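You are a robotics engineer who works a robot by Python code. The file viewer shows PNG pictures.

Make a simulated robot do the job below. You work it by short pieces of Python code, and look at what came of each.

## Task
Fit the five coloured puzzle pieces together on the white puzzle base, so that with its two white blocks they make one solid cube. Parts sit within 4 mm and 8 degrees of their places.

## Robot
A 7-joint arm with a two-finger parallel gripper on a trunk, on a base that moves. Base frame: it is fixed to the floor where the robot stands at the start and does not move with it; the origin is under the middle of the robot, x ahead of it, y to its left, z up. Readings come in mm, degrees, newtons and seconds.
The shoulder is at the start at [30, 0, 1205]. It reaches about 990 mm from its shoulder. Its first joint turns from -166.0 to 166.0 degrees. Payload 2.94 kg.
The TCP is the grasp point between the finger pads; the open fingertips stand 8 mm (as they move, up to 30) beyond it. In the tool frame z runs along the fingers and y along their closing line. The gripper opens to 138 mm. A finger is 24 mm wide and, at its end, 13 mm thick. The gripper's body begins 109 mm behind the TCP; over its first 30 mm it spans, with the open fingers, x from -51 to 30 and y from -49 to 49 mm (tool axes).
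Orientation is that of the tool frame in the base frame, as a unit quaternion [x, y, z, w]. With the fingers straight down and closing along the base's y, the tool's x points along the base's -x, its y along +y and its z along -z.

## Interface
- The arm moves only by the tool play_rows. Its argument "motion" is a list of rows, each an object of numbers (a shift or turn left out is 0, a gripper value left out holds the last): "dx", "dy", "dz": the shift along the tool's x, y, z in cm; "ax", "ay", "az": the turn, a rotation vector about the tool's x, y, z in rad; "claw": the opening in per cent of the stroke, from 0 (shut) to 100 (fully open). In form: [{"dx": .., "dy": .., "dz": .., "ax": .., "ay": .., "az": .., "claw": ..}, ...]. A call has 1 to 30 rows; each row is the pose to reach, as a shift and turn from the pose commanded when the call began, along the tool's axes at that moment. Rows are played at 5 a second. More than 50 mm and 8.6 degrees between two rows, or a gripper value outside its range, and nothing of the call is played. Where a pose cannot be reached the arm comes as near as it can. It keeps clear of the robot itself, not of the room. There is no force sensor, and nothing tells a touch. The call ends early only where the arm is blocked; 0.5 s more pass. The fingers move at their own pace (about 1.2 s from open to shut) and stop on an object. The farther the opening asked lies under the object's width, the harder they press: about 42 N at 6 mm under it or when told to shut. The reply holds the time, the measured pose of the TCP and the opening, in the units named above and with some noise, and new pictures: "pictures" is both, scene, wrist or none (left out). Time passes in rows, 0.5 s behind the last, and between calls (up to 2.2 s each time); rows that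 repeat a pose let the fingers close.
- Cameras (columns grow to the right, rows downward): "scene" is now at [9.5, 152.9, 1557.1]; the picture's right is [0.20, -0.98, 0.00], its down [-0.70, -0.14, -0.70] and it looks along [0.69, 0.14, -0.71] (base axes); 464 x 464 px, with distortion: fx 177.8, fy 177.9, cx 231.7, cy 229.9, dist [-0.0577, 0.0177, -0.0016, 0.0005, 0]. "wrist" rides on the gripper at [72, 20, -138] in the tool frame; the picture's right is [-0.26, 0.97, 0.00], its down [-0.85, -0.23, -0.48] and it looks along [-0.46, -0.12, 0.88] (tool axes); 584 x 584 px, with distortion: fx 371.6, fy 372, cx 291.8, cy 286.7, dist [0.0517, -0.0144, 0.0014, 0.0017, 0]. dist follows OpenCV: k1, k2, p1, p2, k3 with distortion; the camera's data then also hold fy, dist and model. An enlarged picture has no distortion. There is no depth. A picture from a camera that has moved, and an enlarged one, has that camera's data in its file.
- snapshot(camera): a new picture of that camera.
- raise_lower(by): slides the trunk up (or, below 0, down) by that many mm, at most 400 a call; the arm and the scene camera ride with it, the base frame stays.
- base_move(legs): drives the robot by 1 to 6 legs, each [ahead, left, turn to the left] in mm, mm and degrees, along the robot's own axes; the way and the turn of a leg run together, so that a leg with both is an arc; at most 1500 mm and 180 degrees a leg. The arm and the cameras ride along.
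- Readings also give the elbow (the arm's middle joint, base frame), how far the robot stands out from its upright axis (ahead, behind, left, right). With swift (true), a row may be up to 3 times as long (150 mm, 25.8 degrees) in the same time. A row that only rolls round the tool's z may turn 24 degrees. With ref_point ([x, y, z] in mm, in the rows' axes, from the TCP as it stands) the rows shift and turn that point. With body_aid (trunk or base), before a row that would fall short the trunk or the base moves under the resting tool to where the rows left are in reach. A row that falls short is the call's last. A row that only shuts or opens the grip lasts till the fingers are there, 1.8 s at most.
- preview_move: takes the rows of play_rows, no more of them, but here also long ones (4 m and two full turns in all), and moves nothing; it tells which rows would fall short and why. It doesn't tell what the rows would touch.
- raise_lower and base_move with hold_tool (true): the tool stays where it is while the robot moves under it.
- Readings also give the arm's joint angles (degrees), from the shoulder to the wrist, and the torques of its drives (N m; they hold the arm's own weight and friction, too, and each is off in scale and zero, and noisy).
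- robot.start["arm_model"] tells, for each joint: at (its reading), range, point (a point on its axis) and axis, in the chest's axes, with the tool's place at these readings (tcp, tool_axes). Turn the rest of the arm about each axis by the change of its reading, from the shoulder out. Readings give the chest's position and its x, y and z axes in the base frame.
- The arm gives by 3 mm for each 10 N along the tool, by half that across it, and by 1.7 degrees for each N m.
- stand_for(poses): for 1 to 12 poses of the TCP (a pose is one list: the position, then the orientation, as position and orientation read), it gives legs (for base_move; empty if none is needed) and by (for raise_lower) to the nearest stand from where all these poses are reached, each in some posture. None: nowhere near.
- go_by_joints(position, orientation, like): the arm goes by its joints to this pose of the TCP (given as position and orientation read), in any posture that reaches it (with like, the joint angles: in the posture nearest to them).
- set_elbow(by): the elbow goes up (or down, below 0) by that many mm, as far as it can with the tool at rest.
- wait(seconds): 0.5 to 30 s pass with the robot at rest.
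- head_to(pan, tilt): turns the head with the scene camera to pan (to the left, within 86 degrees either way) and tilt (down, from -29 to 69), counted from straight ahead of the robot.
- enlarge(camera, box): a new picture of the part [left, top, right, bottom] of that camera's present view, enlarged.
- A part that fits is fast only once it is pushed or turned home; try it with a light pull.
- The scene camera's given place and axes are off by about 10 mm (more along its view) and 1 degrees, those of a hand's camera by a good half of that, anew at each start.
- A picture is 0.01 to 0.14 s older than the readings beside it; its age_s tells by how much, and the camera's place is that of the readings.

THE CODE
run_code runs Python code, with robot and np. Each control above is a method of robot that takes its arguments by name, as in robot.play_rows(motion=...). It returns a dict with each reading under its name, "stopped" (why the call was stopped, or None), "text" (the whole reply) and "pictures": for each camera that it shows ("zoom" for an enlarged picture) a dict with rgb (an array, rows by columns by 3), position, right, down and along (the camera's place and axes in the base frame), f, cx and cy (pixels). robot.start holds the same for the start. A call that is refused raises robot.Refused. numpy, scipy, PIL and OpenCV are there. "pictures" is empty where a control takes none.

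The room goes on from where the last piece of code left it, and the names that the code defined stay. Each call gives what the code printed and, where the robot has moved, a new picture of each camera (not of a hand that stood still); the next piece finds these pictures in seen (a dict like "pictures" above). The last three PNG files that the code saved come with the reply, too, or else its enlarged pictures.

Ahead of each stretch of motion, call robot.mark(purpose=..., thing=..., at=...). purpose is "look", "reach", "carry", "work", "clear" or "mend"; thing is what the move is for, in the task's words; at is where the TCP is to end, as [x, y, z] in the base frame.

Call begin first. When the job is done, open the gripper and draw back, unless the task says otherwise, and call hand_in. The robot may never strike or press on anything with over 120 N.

Request:
begin()

```text
The code runs in /workdir/runs/start0.
t: 0.0
position: [431.6, -19.6, 1066.7]
orientation: [-0.001, 1.0, -0.001, 0.0]
width: 137.9
joint angles: [2.9, 13.7, 0.1, 118.0, 0.0, 48.2, -2.7]
joint torques: [0.59, -9.9, -0.21, -6.16, -0.02, -0.36, -0.04]
elbow: [146.9, -6.5, 1545.7]
trunk travel left (down, up): [-425.0, 29.0]
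robot x, y, heading: [0.8, 2.9, -0.1]
stands out: [483.0, 283.0, 283.0, 283.0]
chest position: [0.7, 0.5, 1205.3]
chest axes: [[1.0, 0.0, 0.0], [0.0, 1.0, 0.0], [0.0, 0.0, 1.0]]
head pan, tilt: [11.3, 45.6]
at 0 s; pictures: scene, wrist
```

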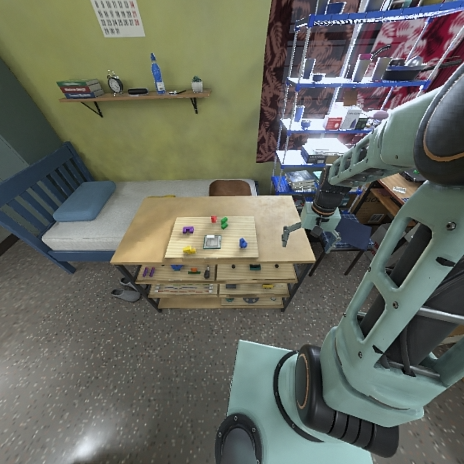

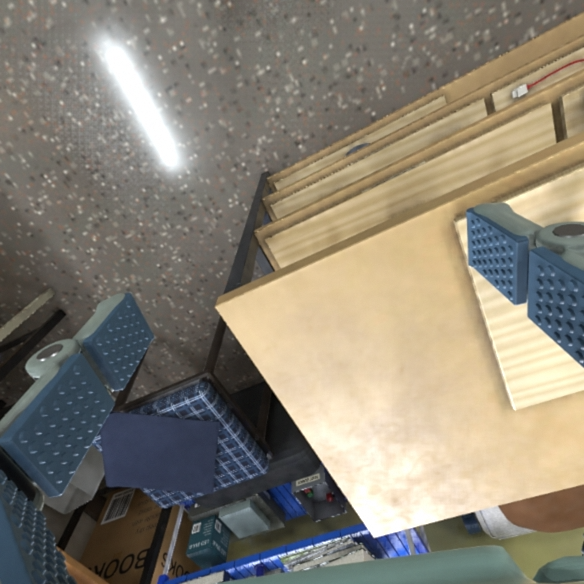

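```python
import json
print(robot.start.keys())
print(robot.start['arm_model'])
print(robot.start['text'])
for k,v in robot.start['pictures'].items():
    print(k,{a:b for a,b in v.items() if a!='rgb'})
r=robot.enlarge(camera='scene',box=[160,185,270,295])
print({a:b for a,b in r['pictures']['zoom'].items() if a!='rgb'}, r['pictures']['zoom']['rgb'].shape)
print(r['text'])
```

```text
dict_keys(['stopped', 'text', 't', 'position', 'orientation', 'width', 'joint angles', 'joint torques', 'elbow', 'trunk travel left (down, up)', 'robot x, y, heading', 'stands out', 'chest position', 'chest axes', 'head pan, tilt', 'pictures', 'arm_model'])
{'at': [2.87, 13.73, 0.12, 118.03, -0.04, 48.24, -2.73], 'range': [[-164.0, 164.0], [-84.0, 118.0], [-147.0, 147.0], [2.0, 147.0], [-164.0, 164.0], [-115.0, 115.0], [-172.0, 172.0]], 'point': [[30.0, 0.0, -140.0], [30.0, 0.0, 0.0], [55.6, -1.3, 104.9], [148.6, -5.9, 341.6], [254.8, -11.0, 292.5], [432.1, -19.4, 134.0], [432.1, -19.4, 64.0]], 'axis': [[0.0, 0.0, -1.0], [0.0501, 0.9987, 0.0], [0.2371, -0.0119, 0.9714], [0.0481, 0.9988, 0.0005], [0.7451, -0.0355, -0.666], [0.0476, 0.9989, 0.0], [0.0, 0.0, -1.0]], 'slides': [False, False, False, False, False, False, False], 'tcp': [432.1, -19.4, -138.0], 'tool_axes': [[-1.0, -0.0001, 0.0], [-0.0001, 1.0, 0.0], [0.0, 0.0, -1.0]]}
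t: 0.0
position: [431.6, -19.6, 1066.7]
orientation: [-0.001, 1.0, -0.001, 0.0]
width: 137.9
joint angles: [2.9, 13.7, 0.1, 118.0, 0.0, 48.2, -2.7]
joint torques: [0.59, -9.9, -0.21, -6.16, -0.02, -0.36, -0.04]
elbow: [146.9, -6.5, 1545.7]
trunk travel left (down, up): [-425.0, 29.0]
robot x, y, heading: [0.8, 2.9, -0.1]
stands out: [483.0, 283.0, 283.0, 283.0]
chest position: [0.7, 0.5, 1205.3]
chest axes: [[1.0, 0.0, 0.0], [0.0, 1.0, 0.0], [0.0, 0.0, 1.0]]
head pan, tilt: [11.3, 45.6]
scene {'position': array([   9.5,  152.9, 1557.1]), 'right': array([ 0.1966, -0.9805,  0.    ]), 'down': array([-0.701 , -0.1406, -0.6992]), 'along': array([ 0.6856,  0.1375, -0.7149]), 'f': 177.8, 'cx': 231.7, 'cy': 229.9, 'fy': 177.9, 'dist': array([-0.0577,  0.0177, -0.0016,  0.0005,  0.    ]), 'model': 'radial', 'age_s': 0.02}
wrist {'position': array([ 3.5980e+02, -3.0000e-01,  1.2051e+03]), 'right': array([2.627e-01, 9.649e-01, 5.000e-04]), 'down': array([ 0.8485, -0.2312,  0.4761]), 'along': array([ 0.4595, -0.1247, -0.8794]), 'f': 371.6, 'cx': 291.8, 'cy': 286.7, 'fy': 372.0, 'dist': array([ 0.0517, -0.0144,  0.0014,  0.0017,  0.    ]), 'model': 'radial', 'age_s': 0.049}
{'position': array([   9.5,  152.9, 1557.1]), 'right': array([ 0.1966, -0.9805,  0.    ]), 'down': array([-0.701 , -0.1406, -0.6992]), 'along': array([ 0.6856,  0.1375, -0.7149]), 'f': 738.3, 'cx': 303.0, 'cy': 188.2, 'age_s': 0.02} (464, 464, 3)
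4.15 times; it has an f, cx and cy of its own
at 0 s; pictures: 002_zoom.png
```

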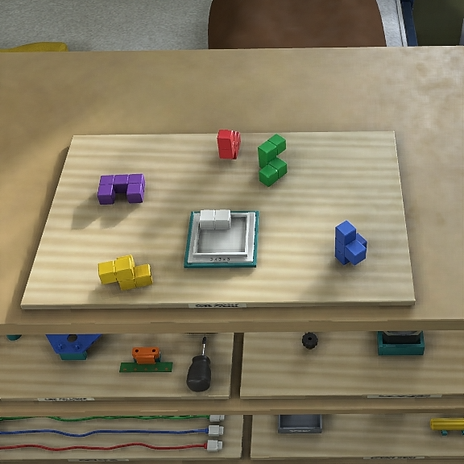

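```python
from PIL import Image
import cv2, os
print(os.getcwd(), os.listdir('.'))
Z={}
def zoom(cam,box,name=None):
    r=robot.enlarge(camera=cam,box=box)
    p=r['pictures']['zoom']
    if name: Z[name]=p
    return p
ps=[zoom('scene',[192,222,232,262],'base'),zoom('scene',[200,205,240,245],'rg'),zoom('scene',[170,220,210,260],'py')]
for p in ps: print(p['f'],p['cx'],p['cy'],p['rgb'].shape)
```

```text
/workdir/runs/start0 ['now.json', '.link', '.new', '.mark', '.shown', 'printed.txt', 'pics']
2051.3 460.9 91.2 (464, 464, 3)
2055.6 367.9 288.4 (464, 464, 3)
2033.7 712.3 114.7 (464, 464, 3)
at 0 s; pictures: 003_zoom.png, 004_zoom.png, 005_zoom.png
```

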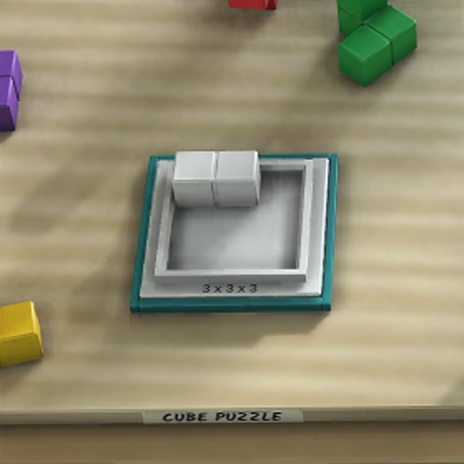

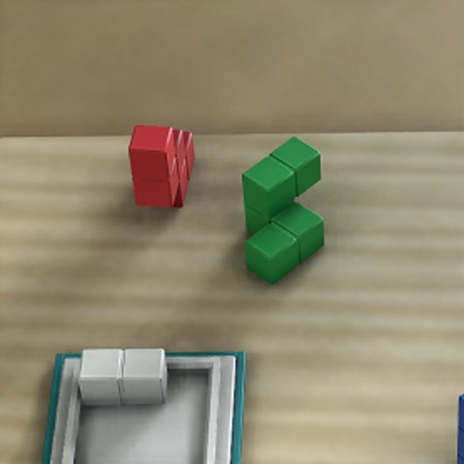

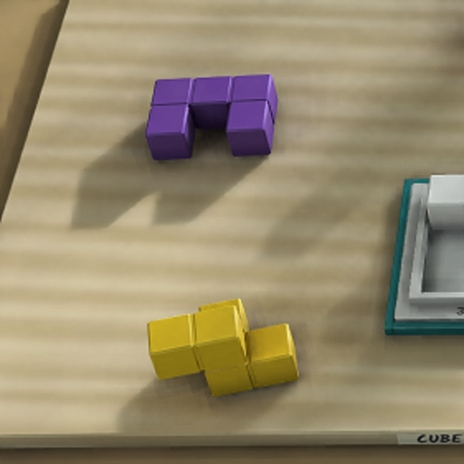

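```python
ps=[zoom('scene',[231,232,255,256],'b'),zoom('scene',[207,210,231,234],'rg2'),zoom('scene',[178,238,202,262],'y')]
for p in ps: print(p['f'],p['cx'],p['cy'],p['rgb'].shape)
print(open('now.json').read()[:1500])
print(os.listdir('pics'))
```

```text
2649.5 63.1 21.2 (464, 464, 3)
2649.5 421.4 349.2 (464, 464, 3)
2649.5 857.0 -69.7 (464, 464, 3)
{"scene": "pics/001_scene", "wrist": "pics/001_wrist"}
['001_scene.png', '007_zoom.json', '004_zoom.png', '008_zoom.png', '000_scene.png', '003_zoom.json', '005_zoom.png', '002_zoom.json', '000_wrist.json', '000_scene.json', '001_wrist.json', '007_zoom.png', '001_wrist.png', '008_zoom.json', '000_wrist.png', '006_zoom.json', '006_zoom.png', '004_zoom.json', '003_zoom.png', '002_zoom.png', '005_zoom.json', '001_scene.json']
at 0 s; pictures: 006_zoom.png, 007_zoom.png, 008_zoom.png
```

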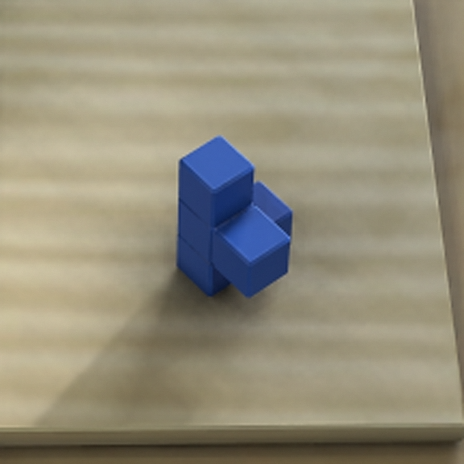

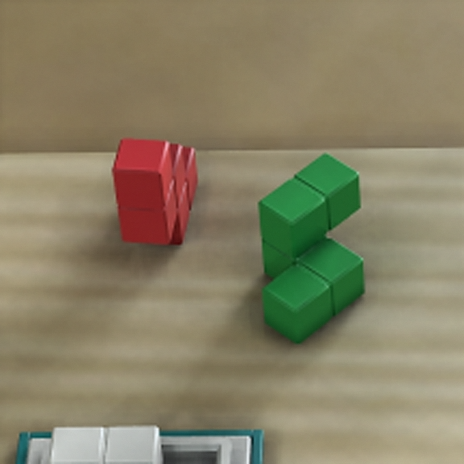

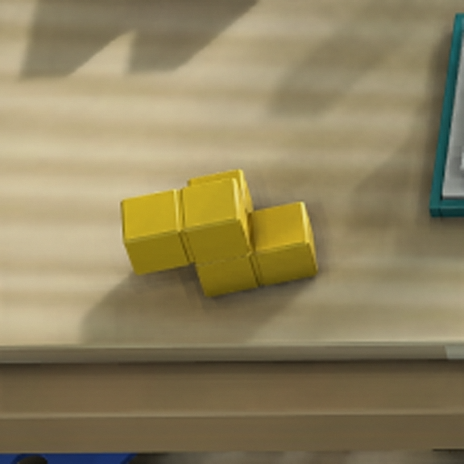

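```python
from scipy.spatial.transform import Rotation as Rot
from scipy.optimize import least_squares
np.set_printoptions(precision=2,suppress=True,linewidth=160)
def Rcam(p): 
    R=np.array([p['right'],p['down'],p['along']]).T
    u,s,vt=np.linalg.svd(R); return u@vt
def Kof(p): return np.array([[p['f'],0,p['cx']],[0,p.get('fy',p['f']),p['cy']],[0,0,1.]])
def ray(p,uv):
    d=np.array(p.get('dist',np.zeros(5)),float)
    x=cv2.undistortPoints(np.array(uv,float).reshape(-1,1,2),Kof(p),d).reshape(-1,2)
    v=np.c_[x,np.ones(len(x))]@Rcam(p).T
    return v/np.linalg.norm(v,axis=1,keepdims=True)
def onz(p,uv,z):
    v=ray(p,uv); o=np.array(p['position'])
    return o+v*((z-o[2])/v[:,2])[:,None]
def proj(p,X):
    X=np.atleast_2d(X); c=(X-np.array(p['position']))@Rcam(p)
    d=np.array(p.get('dist',np.zeros(5)),float)
    return cv2.projectPoints(c.reshape(-1,1,3),np.zeros(3),np.zeros(3),Kof(p),d)[0].reshape(-1,2)
def tri(obs):
    A=np.zeros((3,3));b=np.zeros(3)
    for p,uv in obs:
        v=ray(p,uv)[0];M=np.eye(3)-np.outer(v,v);A+=M;b+=M@np.array(p['position'])
    X=np.linalg.solve(A,b)
    return X,[np.linalg.norm(np.cross(X-np.array(p['position']),ray(p,uv)[0])) for p,uv in obs]
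def load(n):
    j=json.load(open('pics/%s.json'%n)); j['rgb']=np.array(Image.open('pics/%s.png'%n).convert('RGB')); return j
print(open('pics/002_zoom.json').read())
S0=robot.start['pictures']['scene'];W0=robot.start['pictures']['wrist']
z2=load('002_zoom')
print(tri([(S0,(315,260)),(W0,(217,302))]))
print(tri([(z2,(415,301)),(W0,(456,220))]))
print(tri([(z2,(394,131)),(W0,(516,409))]))
```

```text
{"position": [9.5, 152.9, 1557.1], "right": [0.1966, -0.9805, 0.0], "down": [-0.701, -0.1406, -0.6992], "along": [0.6856, 0.1375, -0.7149], "f": 738.3, "cx": 303.0, "cy": 188.2, "age_s": 0.02}
(array([ 496.24, -104.66,  939.38]), [np.float64(2.8092671295241938), np.float64(2.8092671295242213)])
(array([513.8 , 122.29, 867.19]), [np.float64(6.083935870880895), np.float64(6.0839358708808025)])
(array([809.04, 182.94, 851.13]), [np.float64(11.076553003409776), np.float64(11.076553003409808)])
at 0 s; pictures: none, as the robot has not moved
```

```python
a=zoom('scene',[250,180,340,270],'tr')
b=zoom('wrist',[400,150,584,334],'w1')
c=zoom('scene',[100,170,330,400],'all')
```

```text
at 0 s; pictures: 009_zoom.png, 010_zoom.png, 011_zoom.png
```

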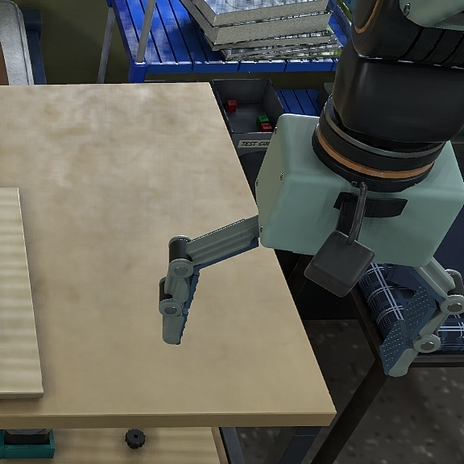

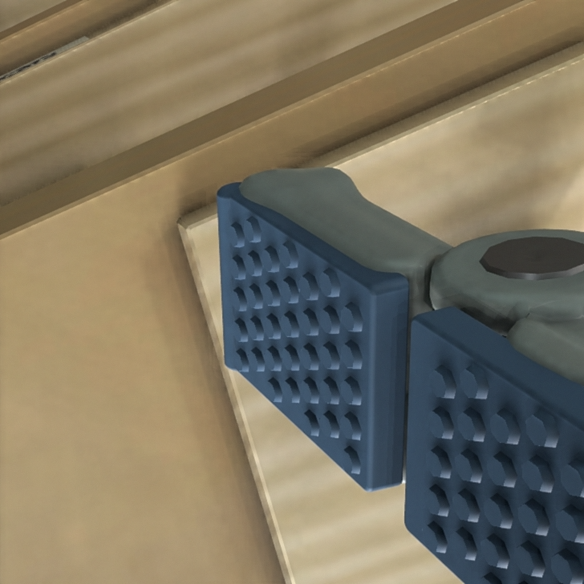

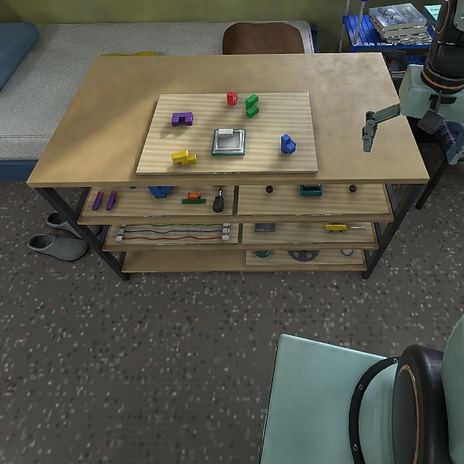

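```python
tr=Z['tr']
print(tri([(tr,(335,413)),(W0,(216,305))]))
print(tri([(tr,(210,82)),(W0,(374,537))]))
print(tri([(tr,(43,393)),(Z['w1'],(186,226))]))
print(tri([(tr,(19,187)),(W0,(516,409))]))
for z in (800,850,870,900):
    print(z,onz(z2,[(21,305),(415,301),(394,131),(74,135),(221,245)],z))
```

```text
(array([ 509.11, -114.67,  919.65]), [np.float64(3.28902738934435), np.float64(3.289027389344296)])
(array([1196.8 ,  -62.16,  773.65]), [np.float64(12.683755348640748), np.float64(12.683755348640696)])
(array([515.59, 122.74, 865.26]), [np.float64(5.61887618506617), np.float64(5.61887618506622)])
(array([806.  , 181.58, 854.04]), [np.float64(11.394174178690418), np.float64(11.394174178690417)])
800 [[467.66 602.04 800.  ]
 [569.94 122.74 800.  ]
 [885.03 184.43 800.  ]
 [778.62 667.55 800.  ]
 [610.09 384.9  800.  ]]
850 [[437.4  572.38 850.  ]
 [532.93 124.73 850.  ]
 [827.21 182.35 850.  ]
 [727.83 633.56 850.  ]
 [570.43 369.58 850.  ]]
870 [[425.3  560.52 870.  ]
 [518.13 125.53 870.  ]
 [804.08 181.52 870.  ]
 [707.51 619.96 870.  ]
 [554.56 363.45 870.  ]]
900 [[407.14 542.72 900.  ]
 [495.92 126.72 900.  ]
 [769.39 180.27 900.  ]
 [677.03 599.57 900.  ]
 [530.76 354.26 900.  ]]
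at 0 s; pictures: none, as the robot has not moved
```

```python
import itertools
shapes={'purple':[(0,0,0),(0,1,0),(1,1,0),(2,1,0),(2,0,0)],
'red':[(0,0,2),(0,0,1),(0,1,1),(0,1,0),(0,2,0)],
'green':[(0,0,1),(1,0,1),(0,0,0),(0,-1,0),(-1,-1,0)],
'yellow':[(0,0,1),(1,0,1),(1,0,0),(2,0,0),(1,1,0)],
'blue':[(0,0,0),(0,0,1),(0,0,2),(1,0,1),(0,1,0)]}
ROTS=[np.round(r.as_matrix()).astype(int) for r in Rot.create_group('O')]
def placements(sh,yawonly):
    out={}
    for R in ROTS:
        if yawonly and R[2,2]!=1: continue
        c=np.array(sh)@R.T
        for t in itertools.product(range(-4,5),repeat=3):
            d=c+t
            if d.min()<0 or d.max()>2: continue
            s=frozenset(map(tuple,d.tolist()))
            if (0,2,0) in s or (1,2,0) in s: continue
            out.setdefault(s,[]).append((R,np.array(t)))
    return out
def solve(yawonly):
    P={k:placements(v,yawonly) for k,v in shapes.items()}
    names=list(P);sols=[]
    def rec(i,used,cur):
        if i==5: sols.append(dict(cur));return
        for s in P[names[i]]:
            if not (s&used): rec(i+1,used|s,cur+[(names[i],s)])
    rec(0,frozenset(),[])
    return P,sols
def show(sol):
    g={c:k[0].upper() for k,s in sol.items() for c in s}
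    for y in (2,1,0):
        print('   '.join(' '.join(g.get((x,y,z),'w') for x in range(3)) for z in range(3)))
    print()
for yo in (True,False):
    P,sols=solve(yo)
    print(yo,len(sols))
    for s in sols[:10]:
        print({k:[int(R[2,2]) for R,t in P[k][v]] for k,v in s.items()})
        show(s)
```

```text
True 1
{'purple': [1], 'red': [1], 'green': [1], 'yellow': [1], 'blue': [1]}
w w B   R B B   R G B
R Y B   R G G   P G P
R Y Y   Y Y G   P P P

False 1
{'purple': [-1, 1], 'red': [1, 0], 'green': [0, 1], 'yellow': [1], 'blue': [1]}
w w B   R B B   R G B
R Y B   R G G   P G P
R Y Y   Y Y G   P P P
at 0 s; pictures: none, as the robot has not moved
```

```python
print(onz(z2,[(21,322),(415,321)],850), onz(tr,[(335,413)],850))
for n,b in dict(s0_p=[176,218,200,242],s0_base=[197,226,227,256]).items(): zoom('scene',b,n)
robot.mark(purpose='reach',thing='red puzzle piece',at=[523,165,1067])
r=robot.base_move(legs=[[105,83,11.7]])
print(r['text'])
```

```text
[[415.65 561.64 850.  ]
 [505.17 122.16 850.  ]] [[ 564.06 -147.82  850.  ]]
t: 1.6
position: [522.1, 159.4, 1066.9]
orientation: [-0.101, 0.995, 0.0, 0.0]
width: 137.9
joint angles: [2.9, 13.7, 0.1, 118.0, -0.1, 48.2, -2.7]
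joint torques: [0.9, -10.25, -0.2, -6.12, 0.0, -0.3, -0.06]
elbow: [241.3, 118.2, 1546.4]
trunk travel left (down, up): [-425.0, 29.0]
robot x, y, heading: [98.5, 91.6, 11.4]
stands out: [483.0, 283.0, 283.0, 283.0]
chest position: [94.3, 93.4, 1205.1]
chest axes: [[0.9795, 0.2012, -0.0002], [-0.2012, 0.9795, -0.0002], [0.0001, 0.0002, 1.0]]
head pan, tilt: [11.3, 45.6]
at 2 s; pictures: scene, wrist, 012_zoom.png, 013_zoom.png
```

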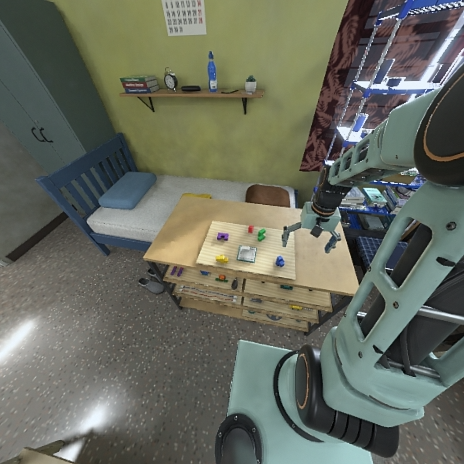

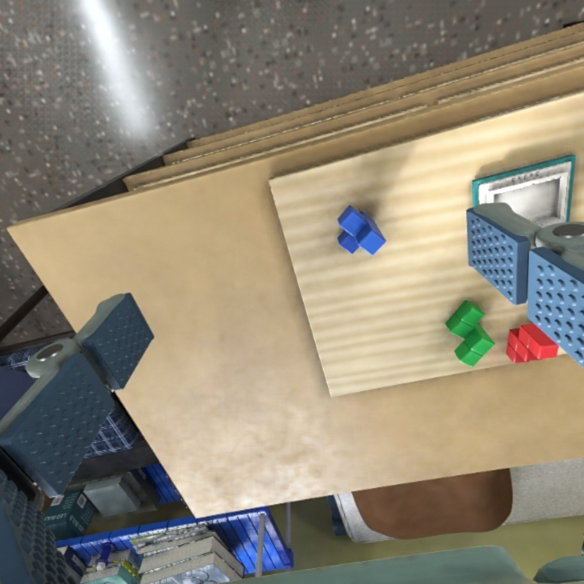

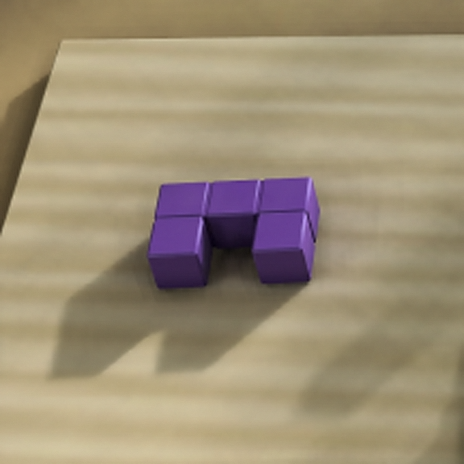

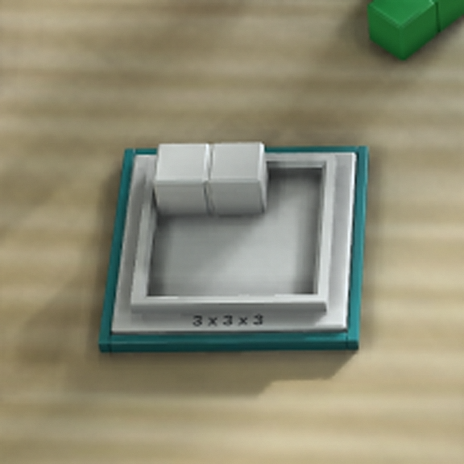

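```python
R1=r
W1=seen['wrist'];S1=seen['scene']
zoom('wrist',[312,181,410,279],'w1_b')
zoom('wrist',[440,280,565,405],'w1_gr')
zoom('wrist',[464,140,584,260],'w1_base')
```

```text
at 2 s; pictures: 016_zoom.png, 017_zoom.png, 018_zoom.png
```

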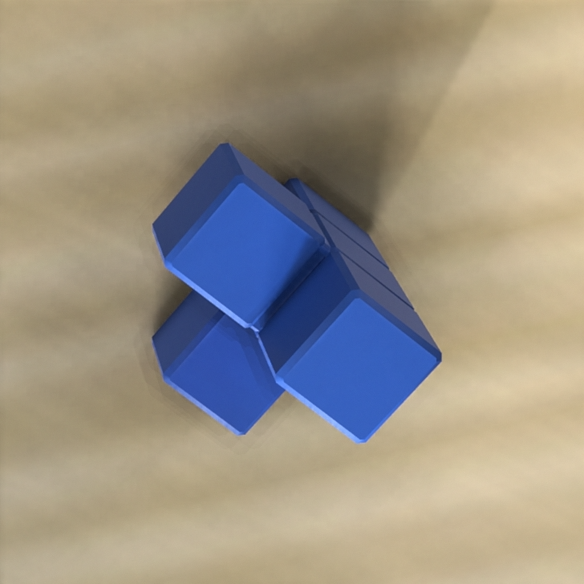

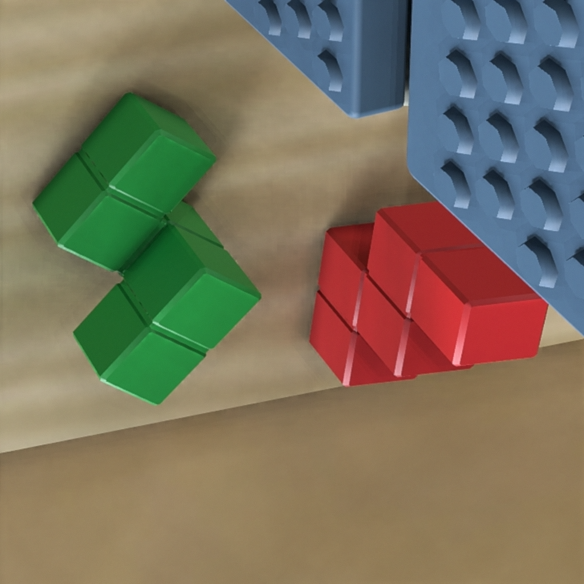

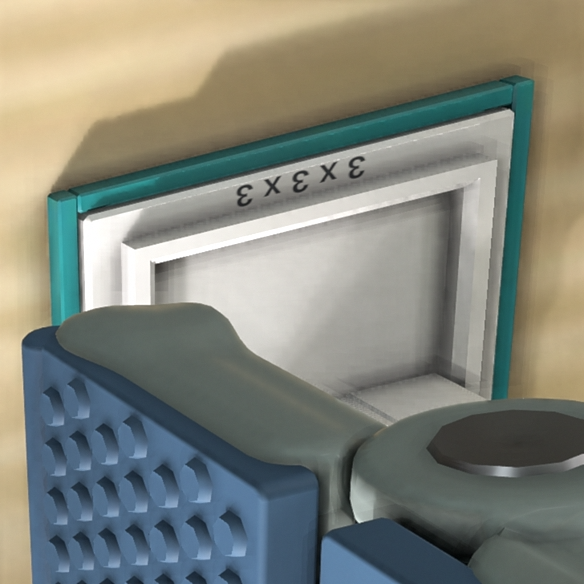

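```python
zoom('scene',[266,246,296,276],'s1_b')
zoom('scene',[208,222,238,252],'s1_p')
zoom('scene',[207,244,237,274],'s1_y')
zoom('scene',[241,217,271,247],'s1_gr')
zoom('scene',[232,239,262,269],'s1_base')
zoom('scene',[190,195,310,315],'s1_all')
```

```text
at 2 s; pictures: 022_zoom.png, 023_zoom.png, 024_zoom.png
```

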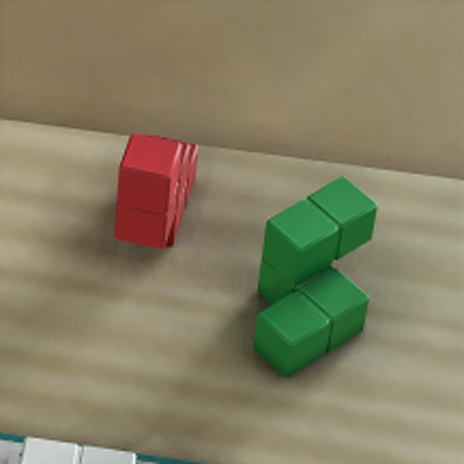

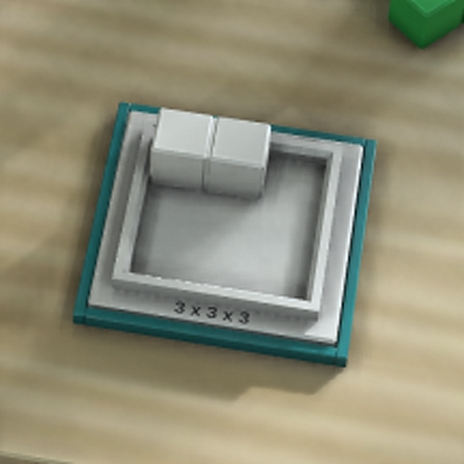

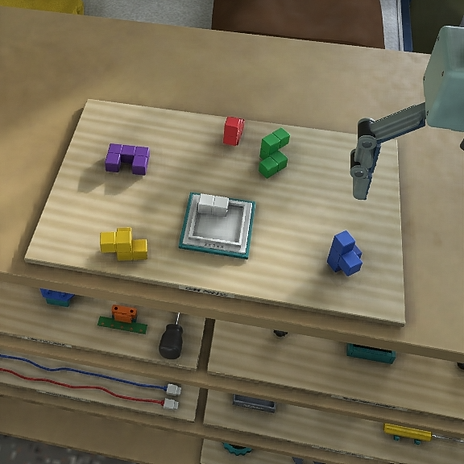

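```python
from scipy.ndimage import map_coordinates, gaussian_filter1d
from scipy.spatial import ConvexHull
# shapes in the frame of the finished cube (cell centres, X right, Y back)
sol=sols[0]
CELL={k:np.array(sorted(v),float) for k,v in sol.items()}
CELL['white']=np.array([(0,2,0),(1,2,0)],float)
print(CELL)
SG=np.array(list(itertools.product((-1,1),repeat=3)),float)
VA=np.vstack([SG]*3); VC=np.vstack([SG*(1-np.eye(3)[i]) for i in range(3)])
G=dict(s=20.,gap=0.4,c=1.0)
def cubeverts(name,g):
    C=(CELL[name]-[1,1,-0.5])*g['s']
    return (C[:,None,:]+VA[None]*(g['s']-g['gap'])/2-VC[None]*g['c']).reshape(-1,3)
def T4(R,t):
    T=np.eye(4);T[:3,:3]=R;T[:3,3]=t;return T
def Tz(x,y,z,yaw): return T4(Rot.from_euler('z',yaw,degrees=True).as_matrix(),[x,y,z])
def T6(v): return T4(Rot.from_rotvec(np.radians(v[3:6])).as_matrix(),v[:3])
def ap(T,X): return np.atleast_2d(X)@T[:3,:3].T+T[:3,3]
def Tcam(p): return T4(Rcam(p),np.array(p['position'],float))
def pj(p,Xc):
    x=Xc[:,:2]/Xc[:,2:3]
    d=p.get('dist')
    if d is not None:
        r2=(x**2).sum(1,keepdims=True);X,Y=x[:,:1],x[:,1:]
        x=x*(1+d[0]*r2+d[1]*r2**2)+np.c_[2*d[2]*X*Y+d[3]*(r2+2*X*X),d[2]*(r2+2*Y*Y)+2*d[3]*X*Y]
    return x*[p['f'],p.get('fy',p['f'])]+[p['cx'],p['cy']]
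HUE={'red':(178,9),'green':(68,17),'blue':(112,9),'yellow':(24,6),'purple':(135,14)}
SAT={'red':110,'green':110,'blue':128,'yellow':175,'purple':90}
def cmask(p,name):
    h=cv2.cvtColor(cv2.GaussianBlur(p['rgb'],(0,0),0.8),cv2.COLOR_RGB2HSV).astype(float)
    c,w=HUE[name]; dh=np.abs((h[...,0]-c+90)%180-90)
    m=((dh<w)&(h[...,1]>SAT[name])&(h[...,2]>20)).astype(np.uint8)
    m=cv2.morphologyEx(m,cv2.MORPH_CLOSE,np.ones((5,5),np.uint8))
    return cv2.morphologyEx(m,cv2.MORPH_OPEN,np.ones((3,3),np.uint8))
def silh(p,Tco,name,g,step=5,others=()):
    V=cubeverts(name,g);uv=pj(p,ap(Tco,V));n=len(V)//24
    H=[ConvexHull(uv[24*i:24*i+24]) for i in range(n)]
    out=[]
    for i,h in enumerate(H):
        vs=h.vertices
        for a,b in zip(vs,np.roll(vs,-1)):
            A,B=uv[24*i+a],uv[24*i+b];L=np.linalg.norm(B-A)
            if L<2.5*step: continue
            nn=np.array([(B-A)[1],-(B-A)[0]])/L
            for t in np.linspace(0.12,0.88,int(L/step)):
                q=A+(B-A)*t+nn*4
                if any((H[j].equations[:,:2]@q+H[j].equations[:,2]).max()<2 for j in range(n) if j!=i): continue
                out.append((24*i+a,24*i+b,t,*(A+(B-A)*t),*nn))
    return np.array(out)
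def findedges(p,Tco,name,g,L=10,fine=True,step=5):
    S=silh(p,Tco,name,g,step)
    if len(S)==0: return np.zeros((0,7))
    if 'm_'+name not in p: p['m_'+name]=cv2.GaussianBlur(cmask(p,name).astype(np.float32),(0,0),1.0)
    m=p['m_'+name];ds=np.arange(-L-6,L+6.01,0.5);hh,ww=m.shape
    img=p['rgb'].astype(np.float32);out=[]
    for s in S:
        P=s[3:5]+ds[:,None]*s[5:7]
        if P.min()<1 or P[:,0].max()>ww-2 or P[:,1].max()>hh-2: continue
        pm=map_coordinates(m,[P[:,1],P[:,0]],order=1)
        k=np.where((pm[:-1]>=.5)&(pm[1:]<.5)&(np.abs(ds[:-1])<=L))[0]
        if len(k)==0: continue
        k=k[np.argmin(np.abs(ds[k]))];d=ds[k]+0.5*(pm[k]-.5)/(pm[k]-pm[k+1])
        if fine:
            tn=np.array([-s[6],s[5]])
            pr=np.mean([np.stack([map_coordinates(img[...,c],[(P+o*tn)[:,1],(P+o*tn)[:,0]],order=1) for c in range(3)],1) for o in (-1.5,0,1.5)],0)
            gr=np.linalg.norm(gaussian_filter1d(pr,1.6,axis=0,order=1),axis=1)
            lo,hi=max(k-5,1),min(k+7,len(ds)-1);j=lo+np.argmax(gr[lo:hi])
            if j in (lo,hi-1): continue
            den=gr[j-1]-2*gr[j]+gr[j+1]
            d=ds[j]+0.5*(0.5*(gr[j-1]-gr[j+1])/den if den<0 else 0)
        out.append((s[0],s[1],s[2],*(s[3:5]+d*s[5:7]),*s[5:7]))
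    return np.array(out).reshape(-1,7)
def eres(p,Tco,name,g,E):
    uv=pj(p,ap(Tco,cubeverts(name,g)))
    A=uv[E[:,0].astype(int)];B=uv[E[:,1].astype(int)]
    q=A+(B-A)*E[:,2:3]
    return ((q-E[:,3:5])*E[:,5:7]).sum(1)
CUBE_E=[(a,b) for a in range(8) for b in range(a) if np.abs(SG[a]-SG[b]).sum()==2]
def draw(p,items,g=None,fn=None,E=None):
    g=g or G;im=np.ascontiguousarray(p['rgb'].copy())
    for name,Tco in items:
        uv=pj(p,ap(Tco,cubeverts(name,g)))
        for i in range(len(uv)//24):
            h=ConvexHull(uv[24*i:24*i+24])
            cv2.polylines(im,[np.round(uv[24*i+h.vertices]*16).astype(np.int32)],True,(255,255,255) if name!='white' else (255,0,255),1,cv2.LINE_AA,4)
    if E is not None:
        for e in E: cv2.circle(im,(int(round(e[3])),int(round(e[4]))),1,(255,0,0),-1)
    if fn: Image.fromarray(im).save(fn)
    return im
inv=np.linalg.inv
YT=11.7-90  # yaw of the table's X axis
ZB=862.
def init(name,p,yaw):
    m=cmask(p,name);n,lab,st,cen=cv2.connectedComponentsWithStats(m);k=1+np.argmax(st[1:,4])
    c=((CELL[name]-[1,1,-0.5])*20).mean(0);z0=ZB-CELL[name][:,2].min()*20
    X=onz(p,[cen[k]],z0+c[2])[0]
    T=Tz(0,0,z0,YT+yaw);T[:2,3]=X[:2]-ap(T,c)[0][:2];return T
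def fit1(p,name,T,corr=np.eye(4),Ls=(25,15,8,4),free=(0,1,5),g=None):
    g=g or G;Tc=inv(Tcam(p)@corr);c=T4(np.eye(3),((CELL[name]-[1,1,-0.5])*g['s']).mean(0))
    for L in Ls:
        E=findedges(p,Tc@T,name,g,L,fine=L<=8)
        def mk(v):
            w=np.zeros(6);w[list(free)]=v;return T@c@T6(w)@inv(c)
        o=least_squares(lambda v:eres(p,Tc@mk(v),name,g,E),np.zeros(len(free)),loss='soft_l1' if L>8 else 'cauchy',f_scale=max(L/5,0.7))
        T=mk(o.x)
    return T,np.median(np.abs(o.fun)),len(E)
def yawof(T): return np.degrees(np.arctan2(T[1,0],T[0,0]))
def wrap(a): return (a+180)%360-180
OB={}
ims=[]
for name,pn,yaw in [('red','s1_gr',165),('green','s1_gr',-45),('blue','s1_b',135),('yellow','s1_y',8),('purple','s1_p',183)]:
    p=Z[pn];T=init(name,p,yaw);T,e,n=fit1(p,name,T);OB[name]=T
    print(name,T[:3,3],wrap(yawof(T)-YT),e,n)
    ims.append(draw(p,[(name,inv(Tcam(p))@T)]))
ims.append(ims[0]*0)
Image.fromarray(np.vstack([np.hstack(ims[:3]),np.hstack(ims[3:])])).save('fit.png')
```

```text
{'purple': array([[0., 0., 2.],
       [0., 1., 2.],
       [1., 0., 2.],
       [2., 0., 2.],
       [2., 1., 2.]]), 'red': array([[0., 0., 0.],
       [0., 1., 0.],
       [0., 1., 1.],
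       [0., 2., 1.],
       [0., 2., 2.]]), 'green': array([[1., 1., 1.],
       [1., 1., 2.],
       [1., 2., 2.],
       [2., 0., 1.],
       [2., 1., 1.]]), 'yellow': array([[0., 0., 1.],
       [1., 0., 0.],
       [1., 0., 1.],
       [1., 1., 0.],
       [2., 0., 0.]]), 'blue': array([[1., 2., 1.],
       [2., 1., 0.],
       [2., 2., 0.],
       [2., 2., 1.],
       [2., 2., 2.]]), 'white': array([[0., 2., 0.],
       [1., 2., 0.]])}
red [720.94 428.41 862.  ] 175.65607182500287 0.7114942167602201 62
green [716.09 352.81 842.  ] -44.2037676206067 0.5369724574527891 52
blue [577.88 197.9  862.  ] 132.90213472189708 0.4392729670704114 41
yellow [506.51 479.27 862.  ] 12.662713108225205 0.6222112346064658 39
purple [616.81 527.46 822.  ] -172.16081287190525 1.134857447791715 54
at 2 s; pictures: fit.png
```

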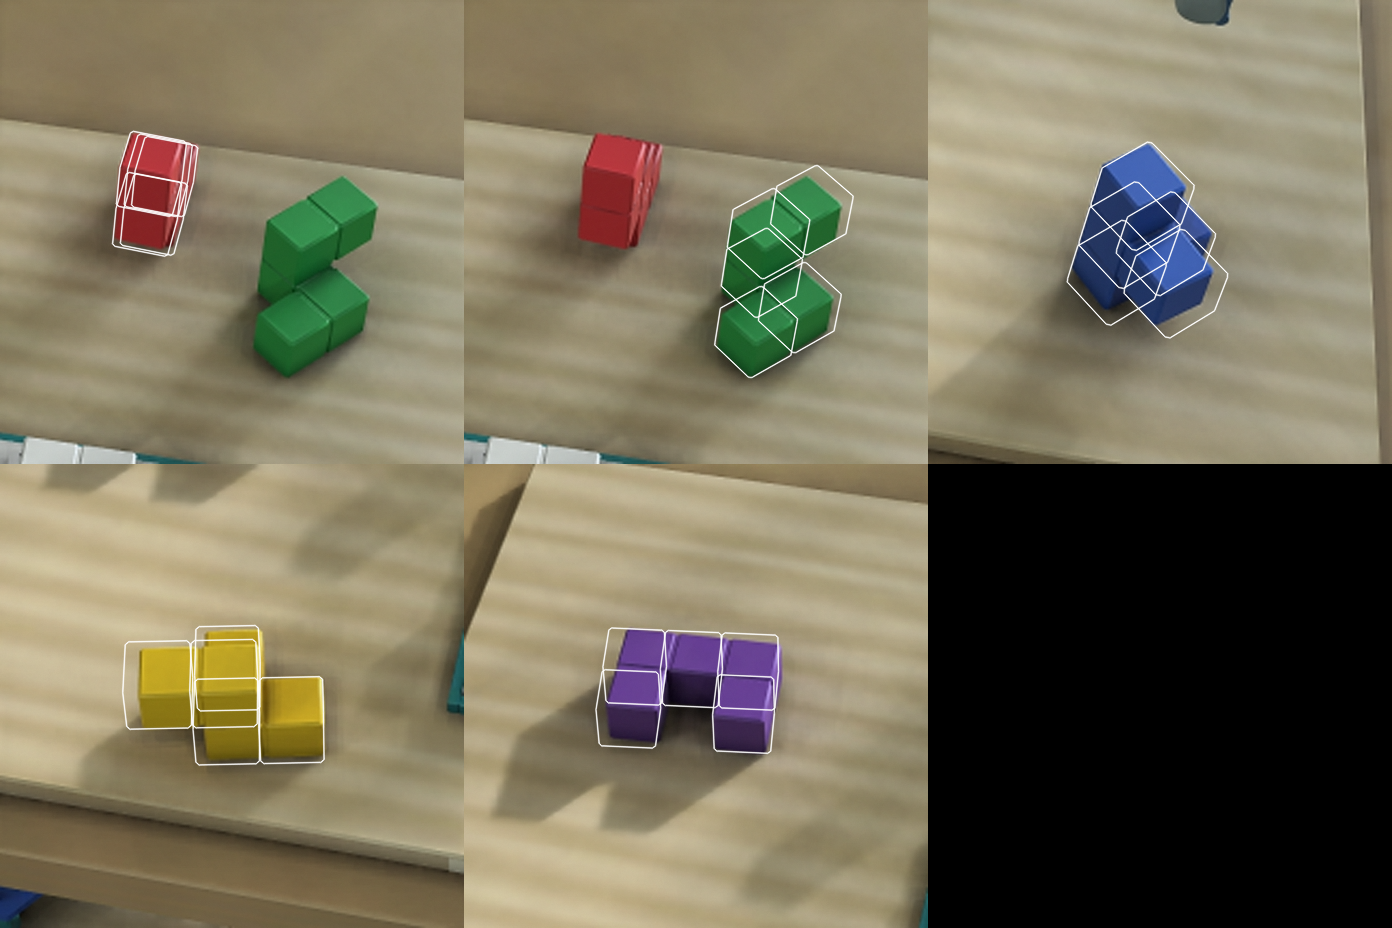

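```python
G['s']=18.3
views=[('red','s1_gr'),('green','s1_gr'),('blue','s1_b'),('yellow','s1_y'),('purple','s1_p'),
('red','rg2'),('green','rg2'),('blue','b'),('yellow','y'),('purple','s0_p'),('blue','w1_b'),('green','w1_gr'),('red','w1_gr')]
YAW0=dict(red=170,green=-44,blue=133,yellow=12,purple=187)
def init(name,p,yaw):
    m=cmask(p,name);n,lab,st,cen=cv2.connectedComponentsWithStats(m);k=1+np.argmax(st[1:,4])
    c=((CELL[name]-[1,1,-0.5])*G['s']).mean(0);z0=ZB-CELL[name][:,2].min()*G['s']
    X=onz(p,[cen[k]],z0+c[2])[0]
    T=Tz(0,0,z0,YT+yaw);T[:2,3]=X[:2]-ap(T,c)[0][:2];return T
OBS=[];ims=[]
for name,pn in views:
    p=Z[pn];T=init(name,p,YAW0[name]);T,e,n=fit1(p,name,T,Ls=(25,15));T,e,n=fit1(p,name,T,Ls=(15,8,4,4),free=(0,1,2,5))
    if pn[:2]=='s1': OB[name]=T
    print(name,pn,T[:3,3],round(wrap(yawof(T)-YT),1),round(e,2),n)
    E=findedges(p,inv(Tcam(p))@T,name,G,4)
    OBS.append(dict(name=name,pn=pn,E=E,cam='wrist' if pn[0]=='w' else 'scene',stand=1 if pn[:2] in('s1','w1') else 0))
    ims.append(cv2.resize(draw(p,[(name,inv(Tcam(p))@T)],E=E),(464,464)))
Image.fromarray(np.vstack([np.hstack([ims[i] for i in (0,1,2)]),np.hstack([ims[i] for i in (3,4,5)]),np.hstack(ims[10:13])])).save('fit.png')
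```

```text
red s1_gr [698.04 420.66 890.09] 173.7 0.45 70
green s1_gr [697.97 350.79 860.35] -41.9 0.22 96
blue s1_b [572.7  201.01 870.46] 127.3 0.51 91
yellow s1_y [501.45 475.   870.33] 14.7 0.42 94
purple s1_p [606.73 520.55 840.19] -177.1 0.42 100
red rg2 [706.48 411.33 872.87] 172.6 0.57 62
green rg2 [689.94 336.99 860.17] -41.7 0.24 90
blue b [564.29 187.88 872.54] 126.9 0.46 80
yellow y [494.89 461.96 868.5 ] 15.0 0.33 89
purple s0_p [600.   506.76 837.82] -176.8 0.51 94
blue w1_b [570.05 201.01 855.35] 127.9 0.32 101
green w1_gr [702.85 351.52 831.53] -42.4 0.77 156
red w1_gr [710.48 420.37 853.3 ] 177.5 0.78 109
at 2 s; pictures: fit.png
```

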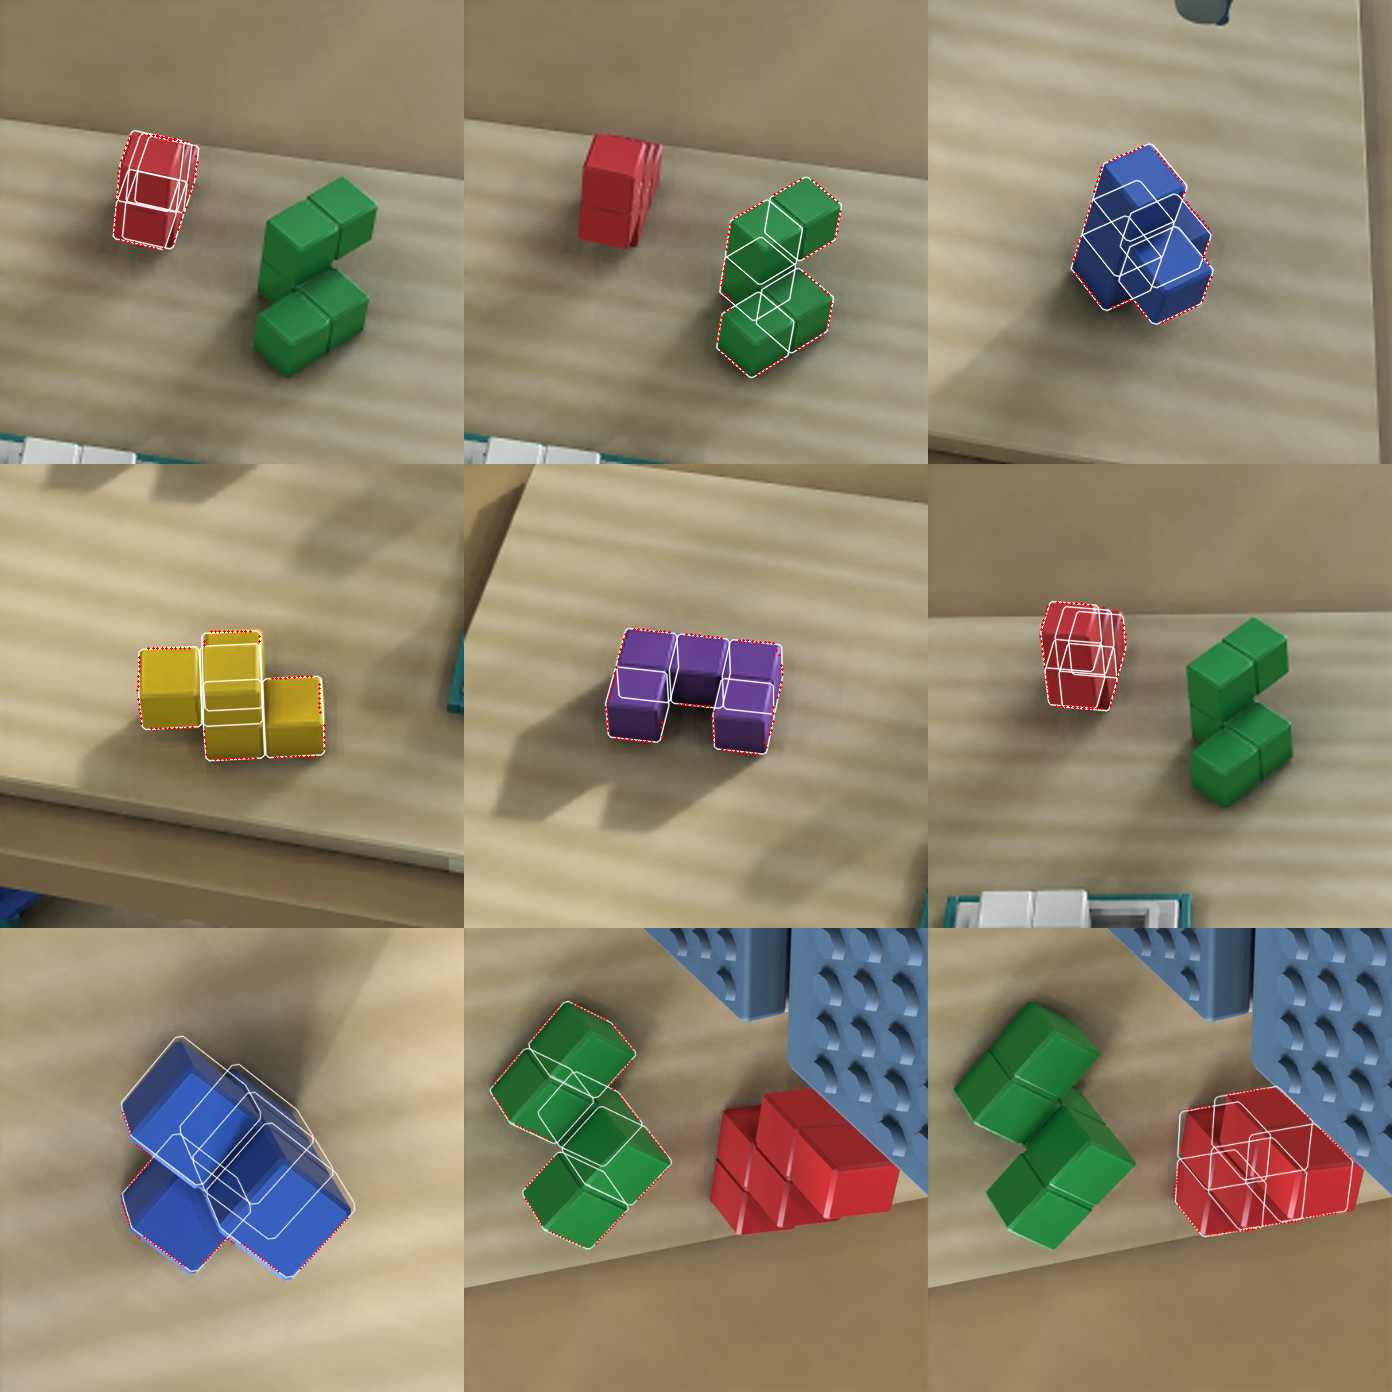

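```python
a=zoom('scene',[275,195,350,270],'s1_grip')
b=zoom('wrist',[440,180,584,324],'w1_f1')
c=zoom('wrist',[0,280,200,480],'w1_f2')
for i in range(6):
    s=robot.snapshot(camera='wrist');p=s['pictures']['wrist']
    print({k:v for k,v in s.items() if k not in('pictures','text')},p['position'],np.array(p['right'])*100,np.array(p['along'])*100)
print(s['text'])
Image.fromarray(a['rgb']).resize((928,928),Image.LANCZOS).save('a.png');Image.fromarray(b['rgb']).save('b.png');Image.fromarray(c['rgb']).save('c.png')
```

```text
{'stopped': None, 'taken': ''} [ 446.8  165.9 1205.6] [ 6.19 99.81 -0.03] [ 47.52  -2.98 -87.93]
{'stopped': None, 'taken': ''} [ 446.8  165.9 1205.6] [ 6.19 99.81 -0.03] [ 47.52  -2.98 -87.93]
{'stopped': None, 'taken': ''} [ 446.8  165.9 1205.6] [ 6.19 99.81 -0.03] [ 47.52  -2.98 -87.93]
{'stopped': None, 'taken': ''} [ 446.8  165.9 1205.6] [ 6.19 99.81 -0.03] [ 47.52  -2.98 -87.93]
{'stopped': None, 'taken': ''} [ 446.8  165.9 1205.6] [ 6.19 99.81 -0.03] [ 47.52  -2.98 -87.93]
{'stopped': None, 'taken': ''} [ 446.8  165.9 1205.6] [ 6.19 99.81 -0.03] [ 47.52  -2.98 -87.93]
taken
at 2 s; pictures: a.png, b.png, c.png
```

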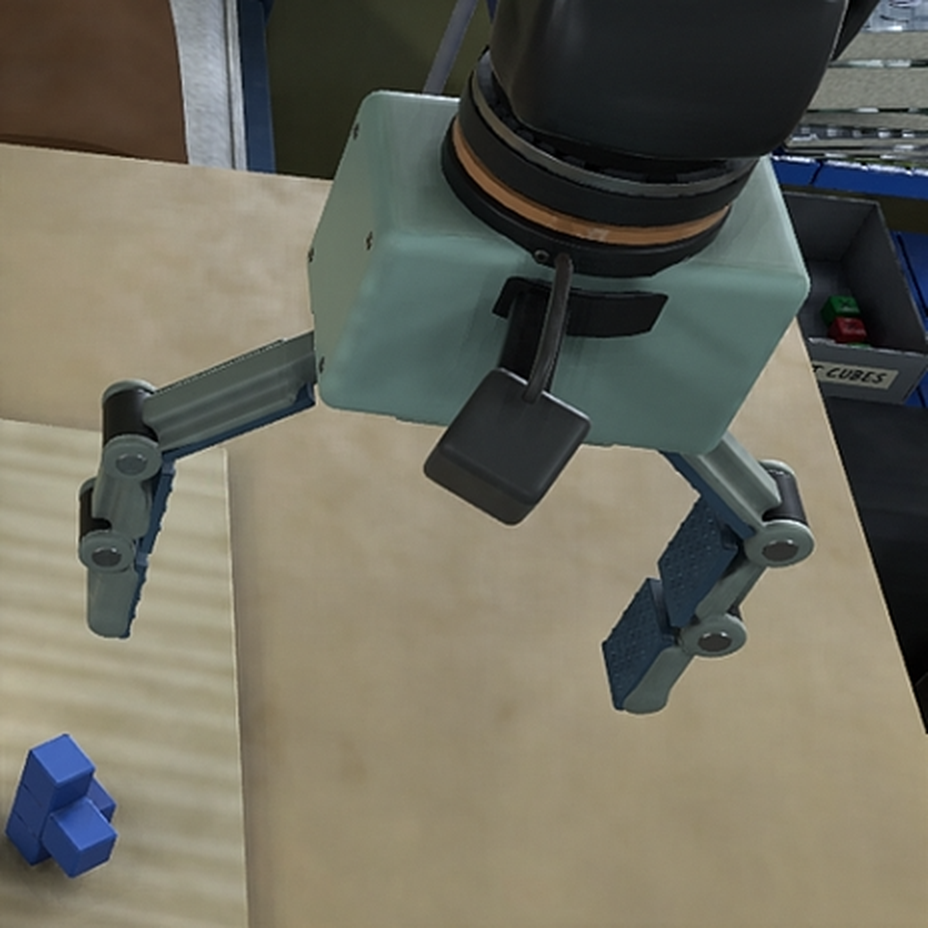

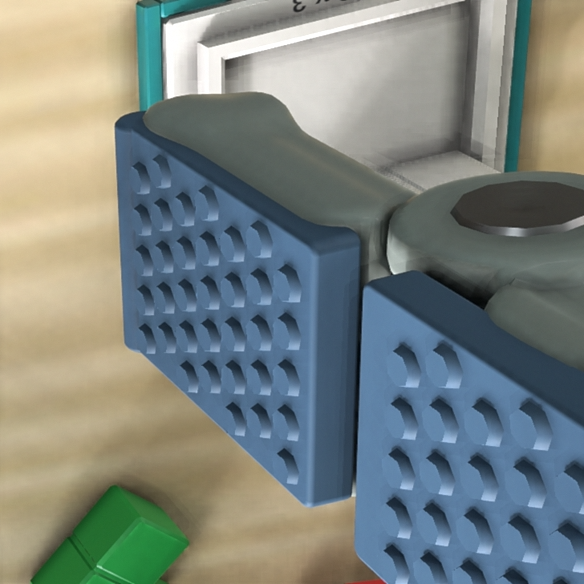

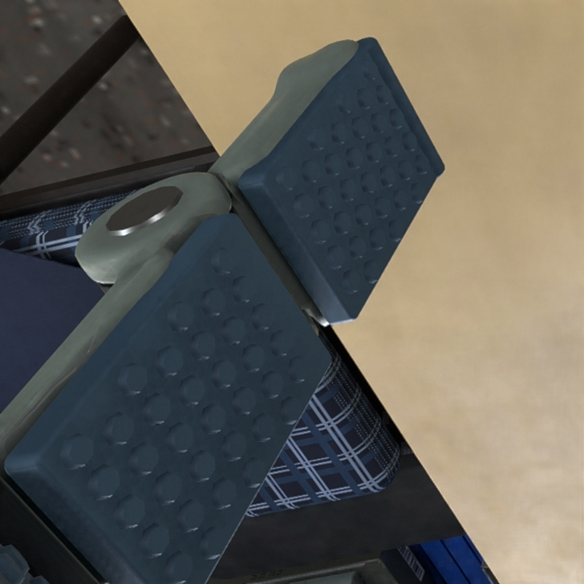

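```python
def Ttool(r): return T4(Rot.from_quat(r['orientation']).as_matrix(),np.array(r['position'],float))
TC=inv(Ttool(R1))@Tcam(W1)
print(TC*[1000,1000,1000,1]); print((inv(Ttool(robot.start))@Tcam(W0))*[1000,1000,1000,1])
def toolplane(p,uv,ax,val,TC=TC):
    uv=np.array(uv,float);v=np.c_[(uv-[p['cx'],p['cy']])/p['f'],np.ones(len(uv))]@TC[:3,:3].T
    return TC[:3,3]+v*((val-TC[ax,3])/v[:,ax])[:,None]
print(toolplane(Z['w1_f1'],[(115,122),(125,346),(308,503),(318,252),(368,283),(356,552)],1,69.5))
print(toolplane(Z['w1_f2'],[(375,40),(444,172),(355,318),(264,178),(240,216),(331,360),(25,472)],1,-69.5))
print(R1['position'],R1['orientation'])
```

```text
[[-261.26 -848.87 -459.53   72.46]
 [ 965.27 -229.6  -124.65   21.5 ]
 [   0.3  -476.13  879.37 -138.7 ]
 [   0.      0.      0.      1.  ]]
[[-264.61 -847.99 -459.24   71.76]
 [ 964.35 -233.86 -123.83   19.17]
 [  -2.39 -475.63  879.64 -138.44]
 [   0.      0.      0.      1.  ]]
[[ 19.46  69.5  -11.66]
 [ -2.56  69.5  -11.3 ]
 [  0.24  69.5  -43.8 ]
 [ 20.77  69.5  -44.69]
 [ 21.08  69.5  -50.63]
 [  0.15  69.5  -50.19]]
[[ 11.96 -69.5    6.74]
 [-12.9  -69.5    5.96]
 [-11.39 -69.5  -28.56]
 [ 12.47 -69.5  -28.66]
 [ 11.89 -69.5  -35.34]
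 [-11.28 -69.5  -36.14]
 [ 13.3  -69.5  -72.56]]
[522.1, 159.4, 1066.9] [-0.101, 0.995, 0.0, 0.0]
at 2 s; pictures: none, as the robot has not moved
```

```python
from scipy.interpolate import CubicSpline, PchipInterpolator
az,tl=np.radians(15.23),np.radians(28.43)
rt=np.array([-np.sin(az),np.cos(az),0]);al=np.array([-np.cos(az)*np.sin(tl),-np.sin(az)*np.sin(tl),np.cos(tl)])
TC=T4(np.c_[rt,np.cross(al,rt),al],[72.1,19.6,-138.2])
def Ttc(p): return Tcam(p)@inv(TC)
D=np.diag([-1.,1,-1])
def Tpose(q): return T4(Rot.from_euler('z',q[3],degrees=True).as_matrix()@D,q[:3])
def qof(T,near=0):
    R=T[:3,:3]@D;y=np.degrees(np.arctan2(R[1,0]-R[0,1],R[0,0]+R[1,1]));return np.r_[T[:3,3],near+wrap(y-near)]
print(qof(Ttc(W0)),qof(Ttc(W1)),Ttc(W1)[:3,2]*57.3)
CMD=qof(Ttc(W1)); CLAW=100.
def rows_for(Q,claws,q0):
    T0=inv(Tpose(q0));rows=[]
    for q,c in zip(Q,claws):
        T=T0@Tpose(q);d=T[:3,3]/10
        rows.append(dict(dx=float(d[0]),dy=float(d[1]),dz=float(d[2]),ax=0.,ay=0.,az=float(np.radians(wrap(q0[3]-q[3]))),claw=float(c)))
    return rows
def ss(u): u=np.clip(u,0,1);return u*u*(3-2*u)
def ease(n):
    u=np.arange(1,n+1)/n;return 0.25*u+0.75*ss(u)
def steps(Q,q0):
    d=np.diff(np.vstack([q0,Q]),axis=0);return np.linalg.norm(d[:,:3],axis=1).max(),np.abs(d[:,3]).max()
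LOG=[]
def play(Q,claws,pictures=None):
    global CMD,CLAW
    r=robot.play_rows(motion=rows_for(Q,claws,CMD),**({'pictures':pictures} if pictures else {}))
    LOG.append((np.array(Q[-1]),r))
    CMD=np.array(Q[-1],float);CLAW=claws[-1]
    print('stopped',r['stopped'],'t',r['t'],'cmd',CMD,'pos',r['position'],'w',r['width'],'q',r['joint angles'],'tau',r['joint torques'])
    if r['stopped'] or 'short' in r['text']: print(r['text'])
    return r
HD=11.7
redT=Tz(712,421,855,YT+176)
gp=ap(redT,[(0-1)*18.6,(1.6-1)*18.6,0])[0];print(gp)
tgt=np.r_[gp[:2],1000,HD+176]
u=ease(16);Q=CMD+(tgt-CMD)*u[:,None];Q[:,2]=CMD[2]+(tgt[2]-CMD[2])*u**2
cl=100+(33-100)*ss(u*1.2)
print(steps(Q,CMD))
print(robot.preview_move(motion=rows_for(Q,cl,CMD))['text'])
```

```text
[ 431.92  -19.84 1066.9     0.  ] [ 521.38  161.26 1067.4    11.68] [  0.    -0.02 -57.3 ]
[703.43 401.07 855.  ]
(np.float64(26.514529900597154), np.float64(15.062469160096683))
every row is in reach
at 2 s; pictures: scene, wrist
```

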